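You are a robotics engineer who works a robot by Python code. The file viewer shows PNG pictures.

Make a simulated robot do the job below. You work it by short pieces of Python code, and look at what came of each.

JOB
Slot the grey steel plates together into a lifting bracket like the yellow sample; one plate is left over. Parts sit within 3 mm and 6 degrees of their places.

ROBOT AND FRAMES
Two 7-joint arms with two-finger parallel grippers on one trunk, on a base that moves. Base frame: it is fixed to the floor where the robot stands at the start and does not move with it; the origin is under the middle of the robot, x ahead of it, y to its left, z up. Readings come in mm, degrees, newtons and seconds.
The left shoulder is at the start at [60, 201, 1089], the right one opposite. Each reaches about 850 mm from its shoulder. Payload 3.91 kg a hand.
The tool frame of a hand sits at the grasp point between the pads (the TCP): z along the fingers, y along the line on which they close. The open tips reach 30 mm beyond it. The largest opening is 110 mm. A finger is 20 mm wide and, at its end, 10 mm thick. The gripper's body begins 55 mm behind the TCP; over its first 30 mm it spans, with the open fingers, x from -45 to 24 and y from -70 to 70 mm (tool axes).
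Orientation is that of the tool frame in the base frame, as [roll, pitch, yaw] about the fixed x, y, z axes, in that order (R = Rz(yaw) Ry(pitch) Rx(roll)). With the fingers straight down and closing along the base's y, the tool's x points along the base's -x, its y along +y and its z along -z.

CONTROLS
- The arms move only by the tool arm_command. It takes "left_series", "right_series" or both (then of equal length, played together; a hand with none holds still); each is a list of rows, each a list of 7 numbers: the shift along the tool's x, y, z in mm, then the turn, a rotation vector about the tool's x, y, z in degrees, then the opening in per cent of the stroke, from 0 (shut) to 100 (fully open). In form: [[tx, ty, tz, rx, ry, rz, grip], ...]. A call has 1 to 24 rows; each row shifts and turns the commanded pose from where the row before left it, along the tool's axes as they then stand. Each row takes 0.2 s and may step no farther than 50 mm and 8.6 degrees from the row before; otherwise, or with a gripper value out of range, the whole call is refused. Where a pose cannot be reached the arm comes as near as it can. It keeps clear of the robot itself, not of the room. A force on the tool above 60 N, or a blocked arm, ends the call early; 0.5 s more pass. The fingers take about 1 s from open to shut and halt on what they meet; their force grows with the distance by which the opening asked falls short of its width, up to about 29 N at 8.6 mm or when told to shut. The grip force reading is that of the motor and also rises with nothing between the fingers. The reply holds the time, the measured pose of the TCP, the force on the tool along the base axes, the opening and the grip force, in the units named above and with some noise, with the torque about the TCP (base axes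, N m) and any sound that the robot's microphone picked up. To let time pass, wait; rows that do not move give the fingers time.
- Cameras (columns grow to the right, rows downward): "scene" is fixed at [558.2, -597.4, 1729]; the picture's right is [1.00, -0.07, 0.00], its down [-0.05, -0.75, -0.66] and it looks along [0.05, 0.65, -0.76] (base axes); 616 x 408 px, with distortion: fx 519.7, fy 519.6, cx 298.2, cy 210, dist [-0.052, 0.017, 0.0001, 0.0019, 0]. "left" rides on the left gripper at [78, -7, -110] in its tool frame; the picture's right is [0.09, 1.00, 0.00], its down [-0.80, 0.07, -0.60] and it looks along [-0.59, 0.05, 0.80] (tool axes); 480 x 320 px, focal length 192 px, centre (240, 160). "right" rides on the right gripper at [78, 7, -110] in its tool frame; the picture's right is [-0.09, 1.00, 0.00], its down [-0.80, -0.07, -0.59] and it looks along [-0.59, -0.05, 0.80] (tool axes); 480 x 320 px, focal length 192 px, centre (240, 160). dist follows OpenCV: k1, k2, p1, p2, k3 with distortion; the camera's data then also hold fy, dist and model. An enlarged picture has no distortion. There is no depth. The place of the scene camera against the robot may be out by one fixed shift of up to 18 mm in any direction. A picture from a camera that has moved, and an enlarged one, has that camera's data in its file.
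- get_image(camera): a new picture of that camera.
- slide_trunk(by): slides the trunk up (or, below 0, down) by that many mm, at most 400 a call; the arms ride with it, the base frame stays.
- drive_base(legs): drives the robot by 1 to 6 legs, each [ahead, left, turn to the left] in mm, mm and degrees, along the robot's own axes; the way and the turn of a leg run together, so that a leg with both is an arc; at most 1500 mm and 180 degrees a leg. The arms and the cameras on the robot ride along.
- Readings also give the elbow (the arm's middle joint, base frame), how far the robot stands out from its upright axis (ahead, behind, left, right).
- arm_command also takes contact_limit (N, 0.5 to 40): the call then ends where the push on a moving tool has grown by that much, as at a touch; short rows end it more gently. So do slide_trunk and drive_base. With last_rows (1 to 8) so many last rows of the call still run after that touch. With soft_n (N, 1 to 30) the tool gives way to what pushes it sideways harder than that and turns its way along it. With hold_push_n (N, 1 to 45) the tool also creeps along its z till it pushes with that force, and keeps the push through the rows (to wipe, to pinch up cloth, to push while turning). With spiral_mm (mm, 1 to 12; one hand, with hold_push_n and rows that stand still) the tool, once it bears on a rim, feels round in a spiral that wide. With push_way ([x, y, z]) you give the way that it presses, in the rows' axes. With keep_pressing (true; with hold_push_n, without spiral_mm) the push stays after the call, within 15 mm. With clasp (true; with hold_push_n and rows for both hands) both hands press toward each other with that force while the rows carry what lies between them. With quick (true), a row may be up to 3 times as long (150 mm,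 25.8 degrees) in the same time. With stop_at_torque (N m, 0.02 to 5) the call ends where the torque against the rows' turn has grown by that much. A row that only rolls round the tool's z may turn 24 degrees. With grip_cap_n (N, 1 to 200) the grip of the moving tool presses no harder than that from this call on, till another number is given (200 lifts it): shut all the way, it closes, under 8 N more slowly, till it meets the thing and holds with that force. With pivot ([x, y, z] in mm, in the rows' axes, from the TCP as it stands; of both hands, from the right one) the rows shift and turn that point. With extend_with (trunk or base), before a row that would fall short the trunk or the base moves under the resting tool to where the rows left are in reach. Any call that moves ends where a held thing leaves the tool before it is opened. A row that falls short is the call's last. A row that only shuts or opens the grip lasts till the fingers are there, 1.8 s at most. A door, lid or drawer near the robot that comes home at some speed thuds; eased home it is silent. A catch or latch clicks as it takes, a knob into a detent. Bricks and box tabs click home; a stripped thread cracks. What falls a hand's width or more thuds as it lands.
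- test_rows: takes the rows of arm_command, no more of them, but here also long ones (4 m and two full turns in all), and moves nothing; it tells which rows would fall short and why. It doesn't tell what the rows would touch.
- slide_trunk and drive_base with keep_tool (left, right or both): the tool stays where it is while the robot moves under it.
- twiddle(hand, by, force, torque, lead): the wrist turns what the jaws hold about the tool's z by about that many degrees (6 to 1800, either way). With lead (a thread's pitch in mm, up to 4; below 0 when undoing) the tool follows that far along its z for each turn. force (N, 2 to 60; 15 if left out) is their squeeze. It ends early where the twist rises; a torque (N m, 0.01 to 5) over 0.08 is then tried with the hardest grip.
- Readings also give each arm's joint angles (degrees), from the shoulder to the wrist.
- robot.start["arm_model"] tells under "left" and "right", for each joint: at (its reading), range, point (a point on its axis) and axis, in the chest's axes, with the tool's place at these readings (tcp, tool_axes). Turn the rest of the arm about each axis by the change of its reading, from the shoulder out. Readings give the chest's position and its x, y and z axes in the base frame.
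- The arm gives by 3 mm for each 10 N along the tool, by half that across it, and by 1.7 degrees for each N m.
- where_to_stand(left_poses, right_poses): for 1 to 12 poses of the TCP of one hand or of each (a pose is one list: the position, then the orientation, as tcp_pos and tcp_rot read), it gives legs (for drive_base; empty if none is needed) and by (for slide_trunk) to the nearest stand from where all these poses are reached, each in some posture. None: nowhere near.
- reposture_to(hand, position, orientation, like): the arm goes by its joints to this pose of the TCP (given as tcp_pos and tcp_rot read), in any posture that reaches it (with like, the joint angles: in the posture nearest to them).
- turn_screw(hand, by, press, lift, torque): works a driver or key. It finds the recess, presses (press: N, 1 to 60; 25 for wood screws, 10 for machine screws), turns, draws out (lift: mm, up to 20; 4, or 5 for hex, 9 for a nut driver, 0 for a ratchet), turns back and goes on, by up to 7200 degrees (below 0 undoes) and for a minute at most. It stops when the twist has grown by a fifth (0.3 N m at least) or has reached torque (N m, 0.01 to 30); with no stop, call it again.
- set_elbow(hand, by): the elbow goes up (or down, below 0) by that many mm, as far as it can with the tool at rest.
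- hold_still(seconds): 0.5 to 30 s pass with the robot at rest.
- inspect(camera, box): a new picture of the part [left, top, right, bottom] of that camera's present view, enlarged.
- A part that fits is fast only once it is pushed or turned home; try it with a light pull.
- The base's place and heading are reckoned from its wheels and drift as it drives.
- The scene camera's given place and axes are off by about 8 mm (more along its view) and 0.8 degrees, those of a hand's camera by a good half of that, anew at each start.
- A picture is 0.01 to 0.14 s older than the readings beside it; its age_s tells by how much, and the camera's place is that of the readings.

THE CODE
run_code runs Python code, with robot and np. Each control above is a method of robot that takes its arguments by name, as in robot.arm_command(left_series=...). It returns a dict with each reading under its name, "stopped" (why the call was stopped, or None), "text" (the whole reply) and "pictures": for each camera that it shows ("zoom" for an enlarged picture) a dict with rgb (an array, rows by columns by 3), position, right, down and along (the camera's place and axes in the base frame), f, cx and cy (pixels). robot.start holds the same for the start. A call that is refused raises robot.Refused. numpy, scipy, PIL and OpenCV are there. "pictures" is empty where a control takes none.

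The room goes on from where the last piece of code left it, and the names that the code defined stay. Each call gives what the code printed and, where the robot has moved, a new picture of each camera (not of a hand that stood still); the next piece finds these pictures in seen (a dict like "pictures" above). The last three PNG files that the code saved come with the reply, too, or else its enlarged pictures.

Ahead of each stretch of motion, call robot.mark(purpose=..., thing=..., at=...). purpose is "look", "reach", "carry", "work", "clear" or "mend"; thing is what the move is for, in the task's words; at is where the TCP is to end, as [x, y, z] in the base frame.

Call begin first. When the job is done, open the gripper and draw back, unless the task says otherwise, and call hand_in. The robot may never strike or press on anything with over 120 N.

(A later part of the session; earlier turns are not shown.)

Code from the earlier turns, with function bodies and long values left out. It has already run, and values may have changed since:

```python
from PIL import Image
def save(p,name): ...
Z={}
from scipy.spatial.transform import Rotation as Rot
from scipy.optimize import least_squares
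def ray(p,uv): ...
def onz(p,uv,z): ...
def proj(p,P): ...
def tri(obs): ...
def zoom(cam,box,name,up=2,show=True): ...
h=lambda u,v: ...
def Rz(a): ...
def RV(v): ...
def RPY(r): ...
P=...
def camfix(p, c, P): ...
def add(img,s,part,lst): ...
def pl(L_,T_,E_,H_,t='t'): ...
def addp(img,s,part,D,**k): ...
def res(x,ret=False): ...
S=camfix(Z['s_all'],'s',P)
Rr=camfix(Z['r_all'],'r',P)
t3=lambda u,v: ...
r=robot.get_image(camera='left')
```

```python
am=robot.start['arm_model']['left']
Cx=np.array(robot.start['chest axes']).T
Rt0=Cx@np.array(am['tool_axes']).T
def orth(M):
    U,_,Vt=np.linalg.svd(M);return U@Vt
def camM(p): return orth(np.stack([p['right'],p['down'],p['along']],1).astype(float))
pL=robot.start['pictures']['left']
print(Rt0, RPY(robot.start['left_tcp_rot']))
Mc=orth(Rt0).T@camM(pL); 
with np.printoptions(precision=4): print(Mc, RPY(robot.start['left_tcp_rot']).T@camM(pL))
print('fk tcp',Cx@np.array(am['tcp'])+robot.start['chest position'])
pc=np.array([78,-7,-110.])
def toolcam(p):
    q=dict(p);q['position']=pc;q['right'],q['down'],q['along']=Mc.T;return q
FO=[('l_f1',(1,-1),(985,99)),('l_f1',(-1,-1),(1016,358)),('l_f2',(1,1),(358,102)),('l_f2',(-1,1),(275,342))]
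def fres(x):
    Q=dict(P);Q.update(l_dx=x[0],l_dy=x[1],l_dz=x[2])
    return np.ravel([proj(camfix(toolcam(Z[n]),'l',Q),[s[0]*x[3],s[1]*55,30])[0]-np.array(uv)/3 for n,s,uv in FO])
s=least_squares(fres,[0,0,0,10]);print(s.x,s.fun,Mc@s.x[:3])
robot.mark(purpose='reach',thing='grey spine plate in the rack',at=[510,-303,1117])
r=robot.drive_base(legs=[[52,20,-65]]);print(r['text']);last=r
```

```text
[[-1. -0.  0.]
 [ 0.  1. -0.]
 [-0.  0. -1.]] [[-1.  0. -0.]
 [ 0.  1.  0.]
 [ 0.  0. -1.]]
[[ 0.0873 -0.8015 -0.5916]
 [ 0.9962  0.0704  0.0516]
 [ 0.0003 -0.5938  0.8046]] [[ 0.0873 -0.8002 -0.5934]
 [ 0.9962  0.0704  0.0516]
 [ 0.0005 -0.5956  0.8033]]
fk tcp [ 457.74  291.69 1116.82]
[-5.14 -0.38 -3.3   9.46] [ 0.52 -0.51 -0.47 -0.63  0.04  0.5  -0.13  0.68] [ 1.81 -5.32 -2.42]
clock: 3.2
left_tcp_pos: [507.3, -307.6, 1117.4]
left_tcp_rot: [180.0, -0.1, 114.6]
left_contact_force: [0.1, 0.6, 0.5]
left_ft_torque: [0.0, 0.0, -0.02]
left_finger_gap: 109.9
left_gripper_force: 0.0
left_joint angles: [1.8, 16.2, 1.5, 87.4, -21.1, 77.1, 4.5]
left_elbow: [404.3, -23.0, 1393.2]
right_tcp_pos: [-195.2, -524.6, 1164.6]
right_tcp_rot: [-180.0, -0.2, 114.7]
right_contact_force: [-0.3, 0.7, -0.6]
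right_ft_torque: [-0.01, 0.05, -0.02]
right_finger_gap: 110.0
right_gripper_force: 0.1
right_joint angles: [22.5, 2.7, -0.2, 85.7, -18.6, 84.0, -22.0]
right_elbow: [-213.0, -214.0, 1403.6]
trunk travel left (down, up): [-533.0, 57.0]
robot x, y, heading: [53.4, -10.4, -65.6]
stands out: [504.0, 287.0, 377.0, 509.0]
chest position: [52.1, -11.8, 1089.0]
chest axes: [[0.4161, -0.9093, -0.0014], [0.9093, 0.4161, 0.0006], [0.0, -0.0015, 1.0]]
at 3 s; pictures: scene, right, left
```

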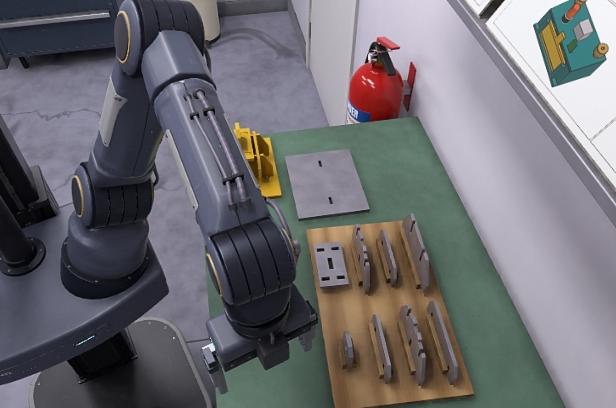

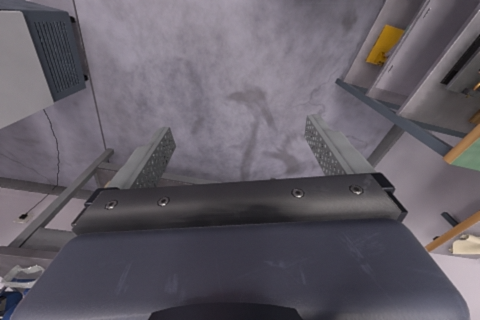

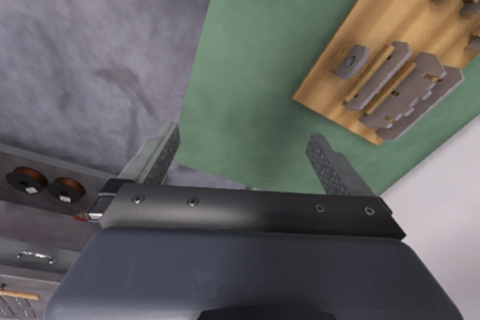

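```python
src=r'''
import numpy as np, cv2
from scipy import ndimage as ndi
def rect(cx,cy,hx,hy): return [(cx-hx,cy-hy),(cx+hx,cy-hy),(cx+hx,cy+hy),(cx-hx,cy+hy)]
def mirror(half): return half+[(-y,z) for y,z in half[::-1]]
def shape(kind,Q):
    g=type('G',(),Q); ch=g.ch; sw=g.sw
    def top(c,d): return [(c+sw+ch,g.H),(c+sw,g.H-ch),(c+sw,d),(c-sw,d),(c-sw,g.H-ch),(c-sw-ch,g.H)]
    def bot(c,d): return [(c-sw-ch,0),(c-sw,ch),(c-sw,d),(c+sw,d),(c+sw,ch),(c+sw+ch,0)]
    if kind=='base': return 'z',(-g.bt,0),[rect(0,0,g.bw,g.bl),rect(0,g.bs,g.bsw,g.bsl),rect(0,-g.bs,g.bsw,g.bsl)]
    if kind=='cap': return 'z',(0,g.kt),[rect(0,0,g.kw,g.kl),rect(0,0,g.mw,g.ml)]+[rect(i*g.c,j*g.a,g.hl,g.hw) for i in (-1,1) for j in (-1,1)]
    if kind=='spi': return 'x',(-g.t/2,g.t/2),[mirror([(g.bs-g.tl,0),(g.bs-g.tl,-g.td+ch),(g.bs-g.tl+ch,-g.td),(g.bs+g.tl-ch,-g.td),(g.bs+g.tl,-g.td+ch),(g.bs+g.tl,0),(g.sL,0),(g.sL,g.sE),(g.sT,g.H)]+top(g.a,g.sD))]
    if kind=='cr': return 'x',(-g.t/2,g.t/2),[mirror([(sw,g.cB),(sw,ch),(sw+ch,0),(g.cL,0),(g.cL,g.cE),(g.cT,g.H)]+top(g.b,g.cD)+[(g.c+g.ul,g.H),(g.c+g.ul,g.H+g.uh-ch),(g.c+g.ul-ch,g.H+g.uh),(g.c-g.ul+ch,g.H+g.uh),(g.c-g.ul,g.H+g.uh-ch),(g.c-g.ul,g.H)])]
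    if kind=='sd': return 'x',(-g.t/2,g.t/2),[mirror(bot(g.a,g.dD)+[(g.dL,0),(g.dL,g.dE),(g.dT,g.dH)])]
    if kind=='lng': return 'x',(-g.t/2,g.t/2),[mirror(bot(g.ea,g.dD)+[(g.eL,0),(g.eL,g.dE),(g.eT,g.dH)])]
    if kind=='lug': return 'x',(-g.lt/2,g.lt/2),[mirror([(g.ll-ch,-g.ld),(g.ll,-g.ld+ch),(g.ll,0),(g.lL,0),(g.lL,g.lE),(g.lT,g.lH)])]
def verts(sh):
    ax,(e0,e1),loops=sh; p=np.array([q for l in loops for q in l],float); n=len(p)
    if ax=='z': return np.r_[np.c_[p,np.full(n,e0)],np.c_[p,np.full(n,e1)]]
    return np.r_[np.c_[np.full(n,e0),p],np.c_[np.full(n,e1),p]]
def topo(sh):
    loops=sh[2]; n=sum(map(len,loops)); E=[];F=[];c0=[];c1=[];o=0
    for l in loops:
        m=len(l); c0.append([o+i for i in range(m)]); c1.append([n+o+i for i in range(m)])
        for i in range(m):
            a,b=o+i,o+(i+1)%m; E+=[(a,b),(a+n,b+n),(a,a+n)]; F.append([[a,b,b+n,a+n]])
        o+=m
    return np.array(E),F+[c0,c1]
def box(x0,x1,y0,y1,z0,z1): return 'z',(z0,z1),[[(x0,y0),(x1,y0),(x1,y1),(x0,y1)]]
def inpoly(pts,loops):
    ins=np.zeros(len(pts),bool); x,y=pts.T
    for l in loops:
        l=np.array(l,float); m=np.roll(l,-1,0)
        for (x0,y0),(x1,y1) in zip(l,m):
            if y0==y1: continue
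            ins^=((y0>y)!=(y1>y))&(x<(x1-x0)*(y-y0)/(y1-y0)+x0)
    return ins
def blocked(sh,R,t,C,X,eps=0.15):
    # does the segment X->C pass through the prism?
    ax,(e0,e1),loops=sh; c=R.T@(C-t); x=(X-t)@R; d=c-x; L=np.linalg.norm(d,axis=1); d=d/L[:,None]
    k,ij=(2,[0,1]) if ax=='z' else (0,[1,2]); out=np.zeros(len(X),bool)
    with np.errstate(all='ignore'):
        for e in (e0,e1):
            s=(e-x[:,k])/d[:,k]; out|=(s>eps)&(s<L)&inpoly(x[:,ij]+d[:,ij]*s[:,None],loops)
        x2=x[:,ij];d2=d[:,ij]
        for l in loops:
            l=np.array(l,float)
            for a,b in zip(l,np.roll(l,-1,0)):
                e=b-a; den=d2[:,0]*e[1]-d2[:,1]*e[0]; w=a-x2
                s=(w[:,0]*e[1]-w[:,1]*e[0])/den; u=(w[:,0]*d2[:,1]-w[:,1]*d2[:,0])/den; hh=x[:,k]+s*d[:,k]
                out|=(s>eps)&(s<L)&(u>=0)&(u<=1)&(hh>=e0)&(hh<=e1)
    return out
'''
exec(src)
SH=dict(bl=100.5,bw=80.3,bt=9.6,bs=60.3,bsl=10.8,bsw=3.75,t=5.8,sL=85.2,sT=57,H=70,sE=24.5,a=35.3,cL=70,cT=50.3,cE=30.2,b=38.2,dL=60.2,dT=48.3,dH=50,dE=30,eL=75.2,eT=63.3,ea=50.3,kl=52.1,kw=28,kt=8.2,c=15.1,hl=8.05,hw=4.1,ml=13.8,mw=4.6,lt=7.9,lL=25,lT=12.1,lH=52.4,lE=39,
 ch=1.2,sw=3.75,tl=10,td=9.5,sD=35,cB=35,cD=45,dD=25,ul=7,uh=8,ll=13,ld=7)
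V=dict(SH)       # all variables
PRI={k:(v,1.0 if k not in('sD','cB','cD','dD','ea') else 4) for k,v in SH.items()}
KIND={}
D6=['x','y','z','rx','ry','a']
def newpose(name,kind,vals,sig=(10,10,10,.3,.3,3)):
    KIND[name]=kind
    for k,v,s_ in zip(D6,vals,sig): V[name+'_'+k]=float(v);PRI[name+'_'+k]=(float(v),s_)
def getpose(name,Q=None):
    Q=Q or V; return Rz(Q[name+'_a'])@RV([Q[name+'_rx'],Q[name+'_ry'],0]),np.array([Q[name+'_x'],Q[name+'_y'],Q[name+'_z']])
def pv(name): return np.array([V[name+'_'+k] for k in D6])
for n,kind,z in [('base','base',P['zt']+P['bt']),('cap','cap',P['zk']),('crA','cr',P['zr']),('crB','cr',P['zr']),('sd1','sd',P['zr']),('sd2','sd',P['zr']),('lng','lng',P['zr']),('spi','spi',P['zs']),('lug','lug',P['zl'])]:
    newpose(n,kind,(P[n+'_x'],P[n+'_y'],z,0,0,P[n+'_a']),(30,30,30,.02,.02 if n in('base','cap') else .1,3))
C6=['dx','dy','dz','rx','ry','rz']
for k in C6:
    V['s_'+k]=P['s_'+k];PRI['s_'+k]=(0,15 if k[0]=='d' else .9)
    V['l_'+k]=P['l_'+k];PRI['l_'+k]=(0,4 if k[0]=='d' else .45)
V.update(l_dx=-5.14,l_dy=-.38,l_dz=-3.3,fw=9.5);PRI['fw']=(9.5,.5)
SHOTS={}
STATE=['base','cap','crA','crB','sd1','sd2','lng','spi','lug']
def toolpose(p):
    R=camM(p)@Mc.T; return R,np.array(p['position'])-R@pc
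def shot(name,cam,boxes,gap=None,state=None):
    pics=[robot.inspect(camera=cam,box=[int(round(x)) for x in b])['pictures']['zoom'] for b in boxes]
    tp=toolpose(pics[0] if cam=='left' else robot.get_image(camera='left')['pictures']['left'])
    SHOTS[name]=dict(cam=cam[0],pics=pics,state=list(state or STATE),gap=last['left_finger_gap'] if gap is None else gap,tool=tp,meas=None)
    if cam=='left':
        for k in C6: V[name+'_'+k]=0.;PRI[name+'_'+k]=(0,.4 if k[0]=='d' else .08)
def shotcam(name,p,Q):
    s=SHOTS[name]; q=camfix(p,s['cam'],Q)
    if name+'_dx' in Q:
        dR=RV([Q[name+'_'+k] for k in C6[3:]]); t=s['tool'][1]
        q['position']=t+dR@(q['position']-t)+[Q[name+'_'+k] for k in C6[:3]]
        for k in('right','down','along'): q[k]=dR@q[k]
    return q
HOLD=dict(crA=(50,21),crB=(50,21),sd1=(48,21),sd2=(48,21),lng=(55,21),spi=(72,21),lug=(27,16))
def occluders(s):
    oc=[]
    for n in s['state']: oc.append((shape(KIND[n],V),)+getpose(n))
    for n,(hl_,hh) in HOLD.items():
        R,t=getpose(n); t=t.copy(); t[2]=V['crA_z']; w=4.3 if n=='lug' else 3.2
        for sg in(-1,1): oc.append((box(*sorted((sg*w,sg*(w+9.5))),-hl_,hl_,0,hh),R,t))
    R,t=s['tool']; g=s['gap']/2
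    for sg in(-1,1):
        oc.append((box(-12,12,*sorted((sg*(g-.5),sg*(g+13))),0,32),R,t)); oc.append((box(-13,13,*sorted((sg*(g-.5),sg*(g+22))),-55,10),R,t))
    if s['cam']=='l': oc.append((box(-45,27,-72,72,-90,-52),R,t))
    else:
        oc.append((box(-50,32,-80,80,-140,-45),R,t)); oc.append((box(-55,55,-55,55,-270,-110),R,t)); oc.append((box(0,110,-30,20,-150,-95),R,t))
    return oc
def samples(name,p,step=14,only=None):
    s=SHOTS[name]; q=shotcam(name,p,V); Hh,W=p['rgb'].shape[:2]; oc=occluders(s); out=[]
    for n in s['state']:
        if only and n not in only: continue
        sh=shape(KIND[n],V); R,t=getpose(n); X=verts(sh)@R.T+t; E,_=topo(sh)
        dep=(X-q['position'])@q['along']; uv=proj(q,X); rec=[]
        for ei,(a,b) in enumerate(E):
            if min(dep[a],dep[b])<20: continue
            Lp=np.linalg.norm(uv[b]-uv[a])
            if Lp<7: continue
            m=int(min(200,max(1,Lp//step))); mg=min(2.0/Lp,.25)
            e=np.linspace(mg,1-mg,m+1)
            rec+=[(a,b,e[i],e[i+1]) for i in range(m)]
        if not rec: continue
        rec=np.array(rec);a=rec[:,0].astype(int);b=rec[:,1].astype(int)
        X0=X[a]+(X[b]-X[a])*rec[:,2:3];X1=X[a]+(X[b]-X[a])*rec[:,3:4];u0=proj(q,X0);u1=proj(q,X1)
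        ok=np.all((u0>4)&(u1>4)&(u0<[W-4,Hh-4])&(u1<[W-4,Hh-4]),1)
        if not ok.any(): continue
        a,b,X0,X1,u0,u1=[v[ok] for v in (a,b,X0,X1,u0,u1)]
        XX=np.r_[X0,X1,(X0+X1)/2]; bl=np.zeros(len(XX),bool)
        for sh2,R2,t2 in oc:
            i=np.where(~bl)[0]
            if len(i): bl[i]=blocked(sh2,R2,t2,q['position'],XX[i])
        ok=~bl.reshape(3,-1).any(0)
        out+=[(n,a[i],b[i],u0[i],u1[i]) for i in np.where(ok)[0]]
    return out
def measure(name,rad=4,only=None,thr=2.0):
    s=SHOTS[name]; M=[]
    for pi,p in enumerate(s['pics']):
        sm=samples(name,p,only=only)
        if not sm: continue
        im=np.asarray(p['rgb']).astype(np.float32)
        u0=np.array([x[3] for x in sm]);u1=np.array([x[4] for x in sm]);d=u1-u0;nr=np.c_[-d[:,1],d[:,0]]/np.linalg.norm(d,axis=1)[:,None]
        off=np.arange(-rad-3,rad+3.01,.25); al=np.linspace(0,1,12)
        G=u0[:,None,None]+d[:,None,None]*al[None,:,None,None]+nr[:,None,None]*off[None,None,:,None]-.5
        pr=np.stack([ndi.map_coordinates(im[...,c],[G[...,1],G[...,0]],order=1,mode='nearest') for c in range(3)],-1).mean(1)
        g=np.linalg.norm(ndi.gaussian_filter1d(pr,3,axis=1,order=1),axis=2)*4/1.73
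        got={}
        for i,x in enumerate(sm):
            gi=g[i]; pk=np.where((gi[1:-1]>gi[:-2])&(gi[1:-1]>=gi[2:])&(np.abs(off[1:-1])<=rad)&(gi[1:-1]>thr))[0]+1
            if not len(pk): continue
            j=pk[np.argmax(gi[pk]**.7*np.exp(-.5*(off[pk]/(rad*.6))**2))]
            o=off[j]+.25*.5*(gi[j-1]-gi[j+1])/(gi[j-1]-2*gi[j]+gi[j+1])
            got.setdefault(x[0],[]).append((x[1],x[2],*((u0[i]+u1[i])/2+nr[i]*o),min(1,gi[j]/6)))
        for n,v in got.items():
            v=np.array(v); M.append((pi,n,v[:,0].astype(int),v[:,1].astype(int),v[:,2:4],v[:,4]))
    s['meas']=M
def edgeres(Q,names,split=False):
    vc={};wc={};r=[];lab=[]
    for name in names:
        s=SHOTS[name]; c0=shotcam(name,s['pics'][0],Q); same=True
        for pi,n,a,b,uv,w in s['meas']:
            if n not in wc:
                k=KIND[n]
                if k not in vc: vc[k]=verts(shape(k,{j:Q[j] for j in SH}))
                R,t=getpose(n,Q); wc[n]=vc[k]@R.T+t
            p=s['pics'][pi]; X=(wc[n]-c0['position'])@np.stack([c0['right'],c0['down'],c0['along']],1)
            l=np.cross(X[a],X[b]); e=(l[:,0]*(uv[:,0]-p['cx'])+l[:,1]*(uv[:,1]-p['cy'])+l[:,2]*p['f'])/np.hypot(l[:,0],l[:,1])
            r.append(e if split else e*w); lab.append((name,n))
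    return (r,lab) if split else np.concatenate(r)
def fingerres(Q): return np.ravel([proj(camfix(toolcam(Z[n]),'l',Q),[s[0]*Q['fw'],s[1]*55,30])[0]-np.array(uv)/3 for n,s,uv in FO])/1.5
SIG={}
def solve(names,free,it=3,sig=1.2,extra=None):
    free=list(dict.fromkeys(free)); mu=np.array([PRI[k][0] for k in free]); sg=np.array([PRI[k][1] for k in free]); x=np.array([V[k] for k in free])
    def f(x):
        Q=dict(V);Q.update(zip(free,x)); e=edgeres(Q,names)/sig
        return e,np.r_[fingerres(Q) if 'l_dx' in free else [],extra(Q) if extra else [],(x-mu)/sg]
    for _ in range(it):
        e,o=f(x); r0=np.r_[e,o]; J=np.stack([(np.concatenate(f(x+np.eye(len(x))[i]*1e-3))-r0)/1e-3 for i in range(len(x))],1)
        dx=np.zeros(len(x))
        for _ in range(8):
            ee=(r0+J@dx)[:len(e)]; c=max(.5,1.5*np.median(np.abs(ee))); w=np.r_[1/(1+(ee/c)**2),np.ones(len(o))]
            A=J.T@(J*w[:,None]); dx=-np.linalg.solve(A,J.T@(w*r0))
        x=x+dx
        if np.abs(dx).max()<.3: break
    V.update(zip(free,map(float,x))); SIG.update(zip(free,np.sqrt(np.diag(np.linalg.inv(A)))))
def pk(*ns): return [n+'_'+k for n in ns for k in D6]
def ck(*ns): return [n+'_'+k for n in ns for k in C6 if n+'_'+k in V]
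def report(names):
    r,lab=edgeres(V,names,True); d={}
    for e,l in zip(r,lab): d.setdefault(l[0],{}).setdefault(l[1],[]).extend(e)
    for k,v in d.items(): print(k,' '.join(f'{n}:{len(e)}/{np.median(np.abs(e)):.2f}' for n,e in v.items()),np.array([V[j] for j in ck(k)]))
def overlay(name,pi=0,up=3,fn=None):
    p=SHOTS[name]['pics'][pi]; im=cv2.resize(np.asarray(p['rgb']).astype(np.uint8),None,fx=up,fy=up,interpolation=cv2.INTER_CUBIC)
    for n,a,b,u0,u1 in samples(name,p):
        m=(u0+u1)/2;u0=m+(u0-m)*.6;u1=m+(u1-m)*.6
        cv2.line(im,tuple(int(v) for v in np.round((u0*up-.5)*16)),tuple(int(v) for v in np.round((u1*up-.5)*16)),(255,0,0),1,cv2.LINE_AA,4)
    Image.fromarray(im).save(fn or f'ov_{name}_{pi}.png')
shot('S0','scene',[[275,140,385,222],[300,222,408,298],[345,210,465,298],[312,310,424,388],[360,296,490,392]])
shot('L1','left',[[320,30,480,150]])
print(SHOTS['L1']['tool'][1],last['left_tcp_pos'],toolpose(seen['left'])[1],Rot.from_matrix(SHOTS['L1']['tool'][0]).as_euler('xyz',degrees=True))
import time;t0=time.time()
for rad in (4,2.5):
    measure('S0',rad); solve(['S0'],[k for k in list(SH)+pk(*STATE) if k not in('base_z','crA_z')]+['s_rx','s_ry','s_rz'])
report(['S0']);print(time.time()-t0)
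print({k:round(V[k],2) for k in SH})
overlay('S0',1,2);overlay('S0',4,2);overlay('L1',0)
```

```text
[ 508.64 -306.5  1118.28] [507.3, -307.6, 1117.4] [ 508.64 -306.5  1118.28] [179.92  -0.1  114.55]
S0 base:138/0.07 cap:102/0.04 crA:156/0.17 sd1:101/0.15 spi:75/0.19 crB:161/0.17 sd2:116/0.11 lug:28/0.16 lng:65/0.13 []
0.8776156902313232
{'bl': 100.87, 'bw': 80.47, 'bt': 10.12, 'bs': 60.5, 'bsl': 10.64, 'bsw': 3.6, 't': 5.95, 'sL': 85.26, 'sT': 57.21, 'H': 70.34, 'sE': 24.77, 'a': 35.23, 'cL': 70.31, 'cT': 50.37, 'cE': 30.29, 'b': 38.27, 'dL': 60.08, 'dT': 48.11, 'dH': 49.93, 'dE': 29.89, 'eL': 75.18, 'eT': 63.32, 'ea': 50.3, 'kl': 52.21, 'kw': 28.12, 'kt': 7.83, 'c': 15.12, 'hl': 8.02, 'hw': 4.04, 'ml': 13.71, 'mw': 4.47, 'lt': 7.92, 'lL': 25.19, 'lT': 12.14, 'lH': 52.25, 'lE': 39.1, 'ch': 1.1, 'sw': 3.5, 'tl': 10.0, 'td': 9.5, 'sD': 34.54, 'cB': 35.6, 'cD': 44.72, 'dD': 25.29, 'ul': 6.97, 'uh': 7.69, 'll': 13.0, 'ld': 7.0}
at 3 s; pictures: ov_S0_1.png, ov_S0_4.png, ov_L1_0.png
```

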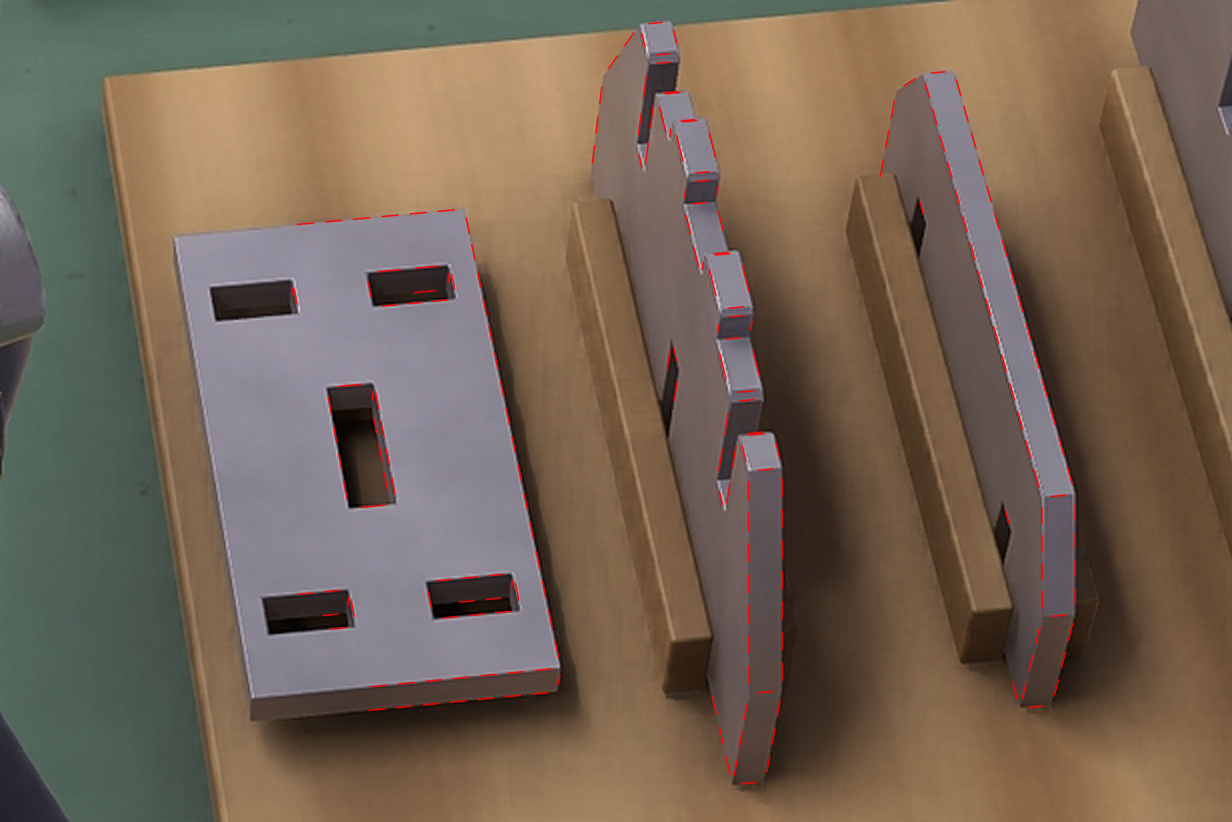

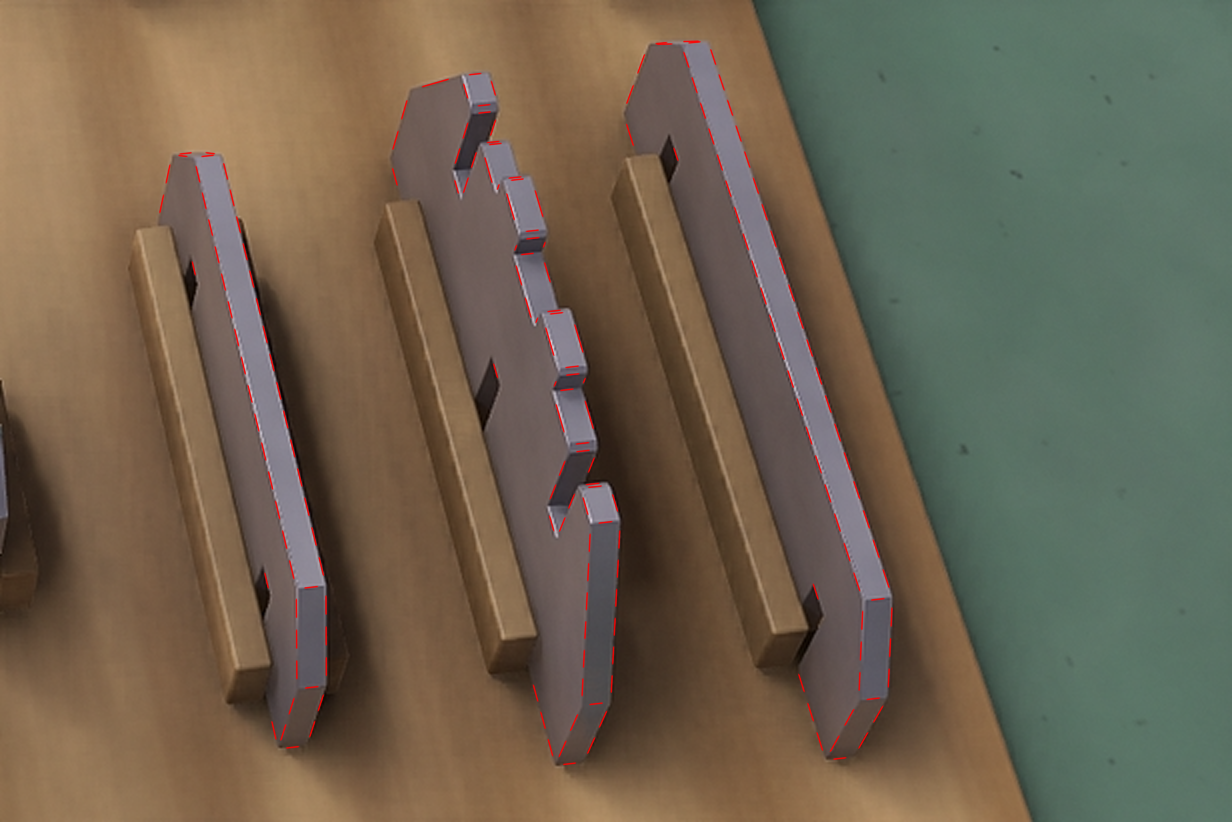

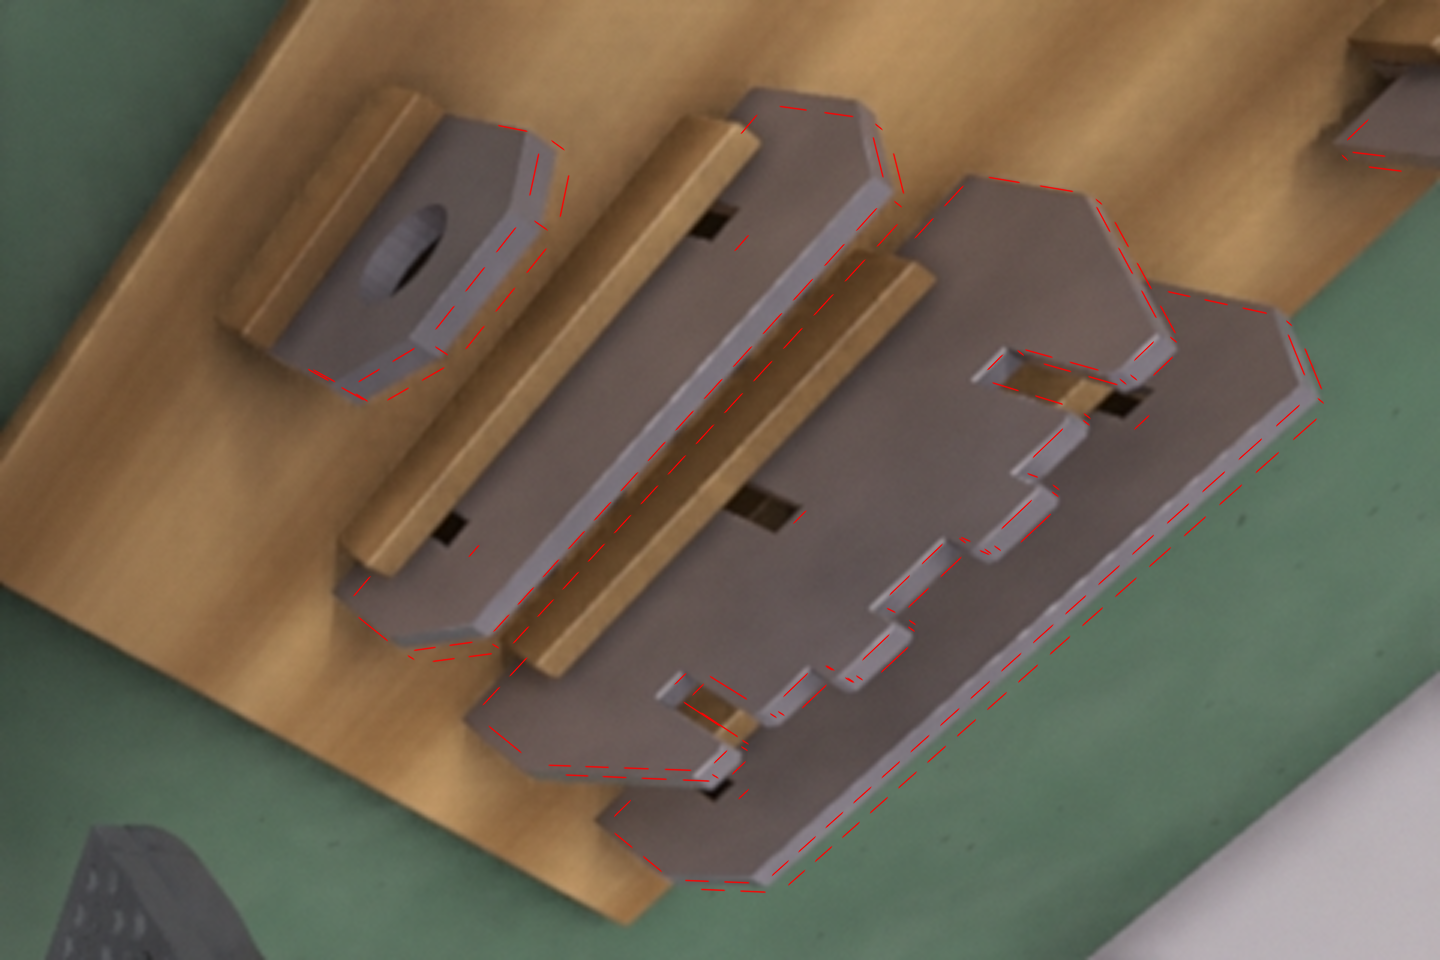

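```python
for k,v in dict(bl=100,bw=80,bs=60,sL=85,H=70,cL=70,t=6,bt=10,kt=8,lt=8,dH=50,dL=60).items(): PRI[k]=(v,.1)
for k,v in dict(sw=3.5,bsw=3.5,bsl=10.5,ch=1.1).items(): PRI[k]=(v,.3)
def same_z(Q): return np.array([(Q[n+'_z']-Q['crA_z'])/.03 for n in('crB','sd1','sd2','lng')])
for n in STATE:
    for k in D6: V[n+'_'+k]=PRI[n+'_'+k][0]
for k in C6: V['s_'+k]=P['s_'+k]
RACK=list(STATE)
for rad in (4,2.5):
    measure('S0',rad); solve(['S0'],list(SH)+pk(*RACK)+['s_rx','s_ry','s_rz'],extra=same_z)
for rad in (8,5,3,2.5):
    measure('L1',rad); solve(['S0','L1'],list(SH)+pk(*RACK)+ck('s','L1'),extra=same_z)
report(['S0','L1'])
for n in RACK: print(n,pv(n))
print({k:round(V[k],2) for k in list(SH)+ck('s','l')})
def down(yaw): return RPY([180,0,yaw])
def cur(): return RPY(last['left_tcp_rot']),np.array(last['left_tcp_pos'],float)
def blend(pts,rad):
    pts=[np.array(p,float) for p in pts]; out=[pts[0]]
    for i in range(1,len(pts)-1):
        a,b,c=pts[i-1:i+2]; la=np.linalg.norm(a-b);lc=np.linalg.norm(c-b); ri,ro=rad[i-1]
        p0=b+(a-b)/la*min(ri,la); p2=b+(c-b)/lc*min(ro,lc)
        out+=[(1-s)**2*p0+2*s*(1-s)*b+s*s*p2 for s in np.linspace(0,1,25)]
    out=np.array(out+[pts[-1]]); L=np.r_[0,np.cumsum(np.linalg.norm(np.diff(out,axis=0),axis=1))]
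    return out,L
def sstep(x): x=np.clip(x,0,1);return x*x*(3-2*x)
def trap(n,e=.3):
    s=(np.arange(n)+.5)/n; v=np.minimum(1,np.minimum(s,1-s)/e); v=np.sin(v*np.pi/2); return np.cumsum(v)/v.sum()
def plan(T0,pts,R1,g0,g1,n,rad=(),rspan=(0,1),gspan=(0,1),e=.3):
    R0,t0=T0; path,L=blend([t0]+list(pts),rad); s=trap(n,e); rv=Rot.from_matrix(R0.T@R1).as_rotvec(degrees=True); out=[]
    i0,i1=int(round(rspan[0]*n)),int(round(rspan[1]*n)); rs=np.r_[np.zeros(i0),trap(i1-i0,.2),np.ones(n-i1)]
    for i,si in enumerate(s):
        p=np.array([np.interp(si*L[-1],L,path[:,k]) for k in range(3)]); u=(i+1)/n
        out.append((R0@RV(rv*rs[i]),p,g0+(g1-g0)*np.clip((u-gspan[0])/(gspan[1]-gspan[0]),0,1)))
    return out
def torows(T0,ps):
    R,t=T0;rows=[]
    for R1,t1,g in ps:
        rows.append([float(x) for x in np.r_[R.T@(t1-t),Rot.from_matrix(R.T@R1).as_rotvec(degrees=True),g]]);R,t=R1,t1
    return rows
def brief(r): print({k:r.get(k) for k in('stopped','clock','left_tcp_pos','left_tcp_rot','left_contact_force','left_ft_torque','left_finger_gap','left_gripper_force','left_joint angles')},[l for l in r['text'].split('\n') if not l.startswith(('left_','right_','clock','trunk','robot x','stands','chest'))])
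def run(rows,**k):
    global last,CMD,GRIP
    last=robot.arm_command(left_series=rows,**k); brief(last); R,t=CMD
    for w in rows: t=t+R@np.array(w[:3]);R=R@RV(w[3:6])
    CMD=(R,t) if not last['stopped'] else cur(); GRIP=rows[-1][6]
    print('cmd',CMD[1],Rot.from_matrix(CMD[0]).as_euler('xyz',degrees=True)); return last
CMD=(RPY([179.97,-0.08,114.57]),(cur()[1]+SHOTS['L1']['tool'][1])/2);GRIP=100
R,t=getpose('spi'); tgt=t+[0,0,70+55]
rows=torows(CMD,plan(CMD,[tgt+[0,0,70],tgt],down(V['spi_a']+90),100,30,18,rad=[(200,70)]))
print(np.abs(np.array(rows)).max(0),tgt); print(robot.test_rows(left_series=rows)['text'])
overlay('L1',0)
```

```text
S0 base:137/0.10 cap:101/0.06 crA:156/0.18 sd1:99/0.15 spi:75/0.17 crB:160/0.19 sd2:116/0.13 lug:28/0.12 lng:64/0.14 []
L1 crB:76/0.36 sd2:45/0.36 lng:50/0.26 spi:3/0.24 lug:19/0.13 [ 0.02  0.01 -0.01 -0.    0.01  0.  ]
base [652.   234.86 858.08   0.     0.     6.  ]
cap [638.06  -5.74 865.23   0.    -0.     2.82]
crA [697.96  -4.07 859.15  -0.     0.01   2.85]
crB [ 762.4  -191.61  859.15   -0.     -0.01    2.84]
sd1 [752.94  -1.5  859.15  -0.    -0.01   2.79]
sd2 [ 707.32 -194.25  859.15    0.     -0.01    2.78]
lng [ 817.36 -189.03  859.15   -0.     -0.02    2.81]
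spi [807.9    0.83 868.6   -0.    -0.01   2.79]
lug [ 647.24 -197.1   866.17    0.     -0.      2.86]
{'bl': 100.03, 'bw': 79.96, 'bt': 10.01, 'bs': 60.0, 'bsl': 10.51, 'bsw': 3.55, 't': 5.97, 'sL': 85.0, 'sT': 57.0, 'H': 69.99, 'sE': 24.64, 'a': 35.13, 'cL': 69.99, 'cT': 50.11, 'cE': 30.24, 'b': 38.06, 'dL': 60.04, 'dT': 48.17, 'dH': 50.01, 'dE': 30.02, 'eL': 75.08, 'eT': 63.34, 'ea': 50.3, 'kl': 52.07, 'kw': 28.07, 'kt': 7.98, 'c': 15.04, 'hl': 7.99, 'hw': 4.04, 'ml': 13.69, 'mw': 4.46, 'lt': 7.98, 'lL': 25.04, 'lT': 12.07, 'lH': 52.2, 'lE': 39.09, 'ch': 1.1, 'sw': 3.46, 'tl': 10.0, 'td': 9.5, 'sD': 34.33, 'cB': 35.43, 'cD': 44.45, 'dD': 25.22, 'ul': 6.95, 'uh': 7.64, 'll': 13.0, 'ld': 7.0, 's_dx': -21.21, 's_dy': 0.29, 's_dz': -1.23, 's_rx': -0.23, 's_ry': -0.28, 's_rz': -0.11, 'l_dx': -5.14, 'l_dy': -0.38, 'l_dz': -3.3, 'l_rx': np.float64(0.39), 'l_ry': np.float64(0.33), 'l_rz': np.float64(0.12)}
[18.72 29.51 18.04  0.    0.01  1.41 96.11] [807.9    0.83 993.6 ]
every row is in reach
at 3 s; pictures: scene, ov_L1_0.png
```

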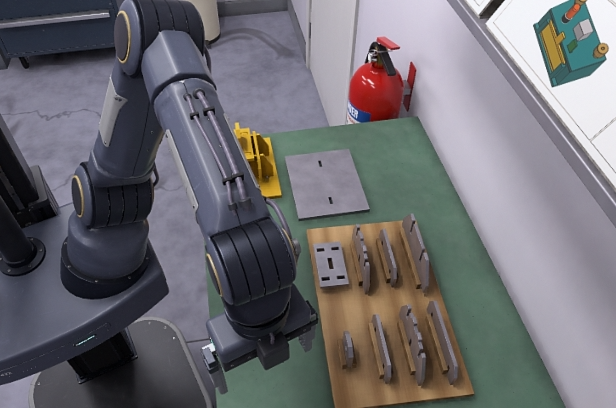

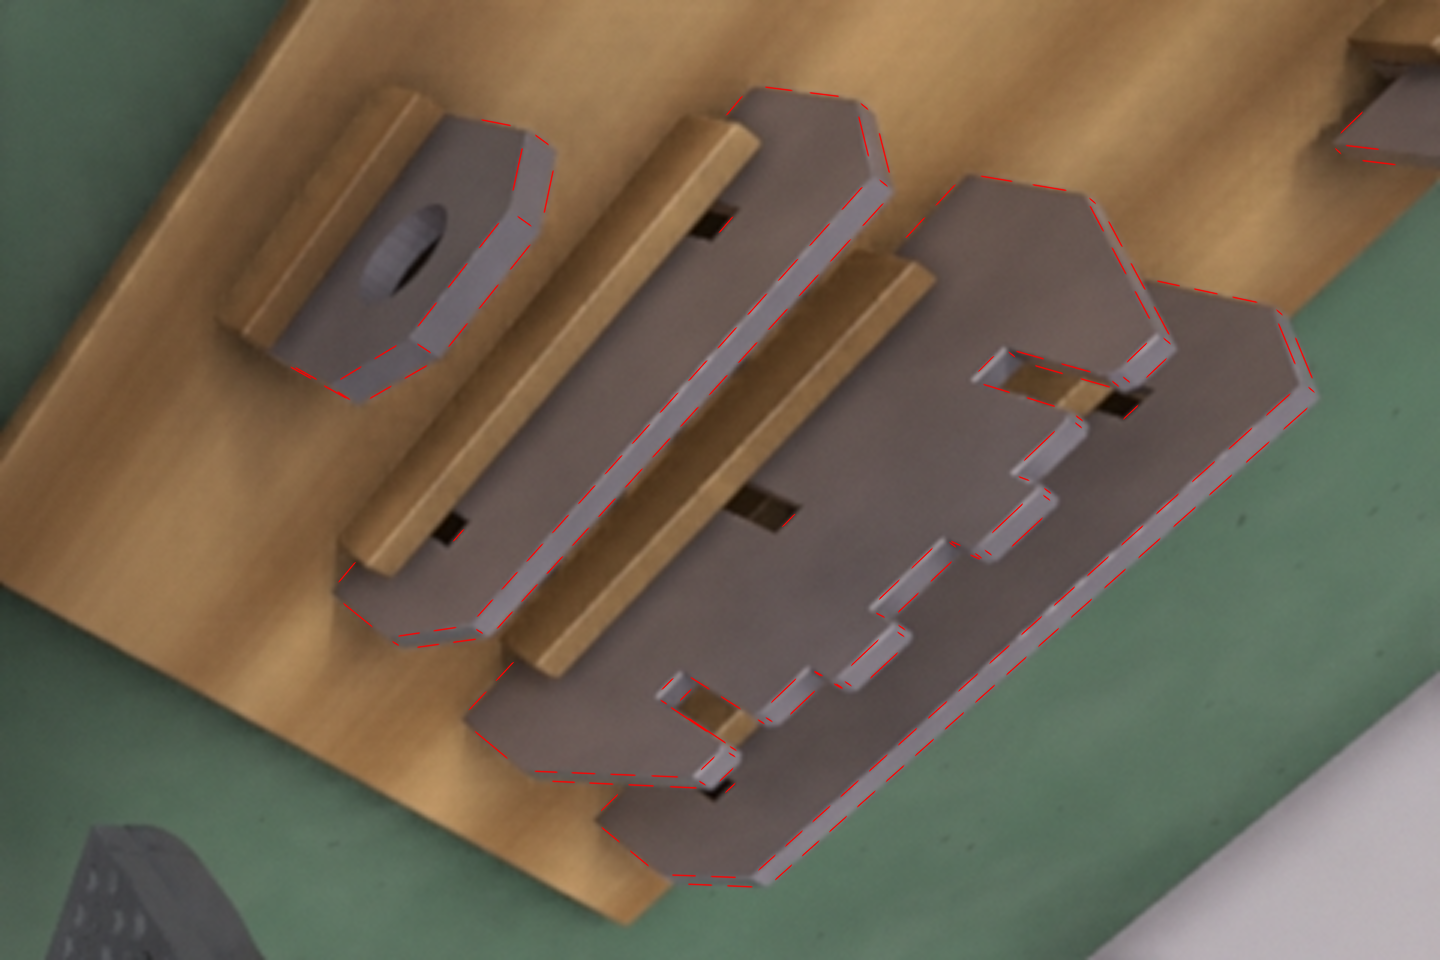

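```python
robot.mark(purpose='reach',thing='grey spine plate',at=[float(x) for x in t+[0,0,66]])
run(rows)
def autobox(n,cam='left',mg=8,pose=None):
    p=camfix(robot.get_image(camera=cam)['pictures'][cam],cam[0],V); R,t=pose or getpose(n); uv=proj(p,verts(shape(KIND[n],V))@R.T+t)
    Hh,W=p['rgb'].shape[:2]; lo=np.clip(uv.min(0)-mg,0,[W-20,Hh-20]);hi=np.clip(uv.max(0)+mg,20,[W,Hh if cam=='scene' else 205]); return [*lo,*hi]
shot('L2','left',[[0,0,200,133],[0,80,200,213],[150,0,330,120],[150,80,330,200]])
print(SHOTS['L2']['tool'][1],Rot.from_matrix(SHOTS['L2']['tool'][0]).as_euler('xyz',degrees=True))
overlay('L2',0);overlay('L2',2);overlay('L2',3)
```

```text
{'stopped': None, 'clock': 7.7, 'left_tcp_pos': [806.9, 2.3, 992.7], 'left_tcp_rot': [-179.8, 0.1, 92.8], 'left_contact_force': [-0.4, 0.3, 0.1], 'left_ft_torque': [0.01, 0.04, 0.0], 'left_finger_gap': 32.8, 'left_gripper_force': 0.0, 'left_joint angles': [53.5, 31.6, -11.9, 62.0, -2.9, 69.1, -83.9]} ["left joints allow a turn about the tool's z of: [100.0, -280.0]"]
cmd [807.9    0.83 993.6 ] [180.     0.    92.79]
[807.4    2.11 994.2 ] [-179.99    0.07   92.89]
at 8 s; pictures: scene, left, ov_L2_0.png, ov_L2_2.png, ov_L2_3.png
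```

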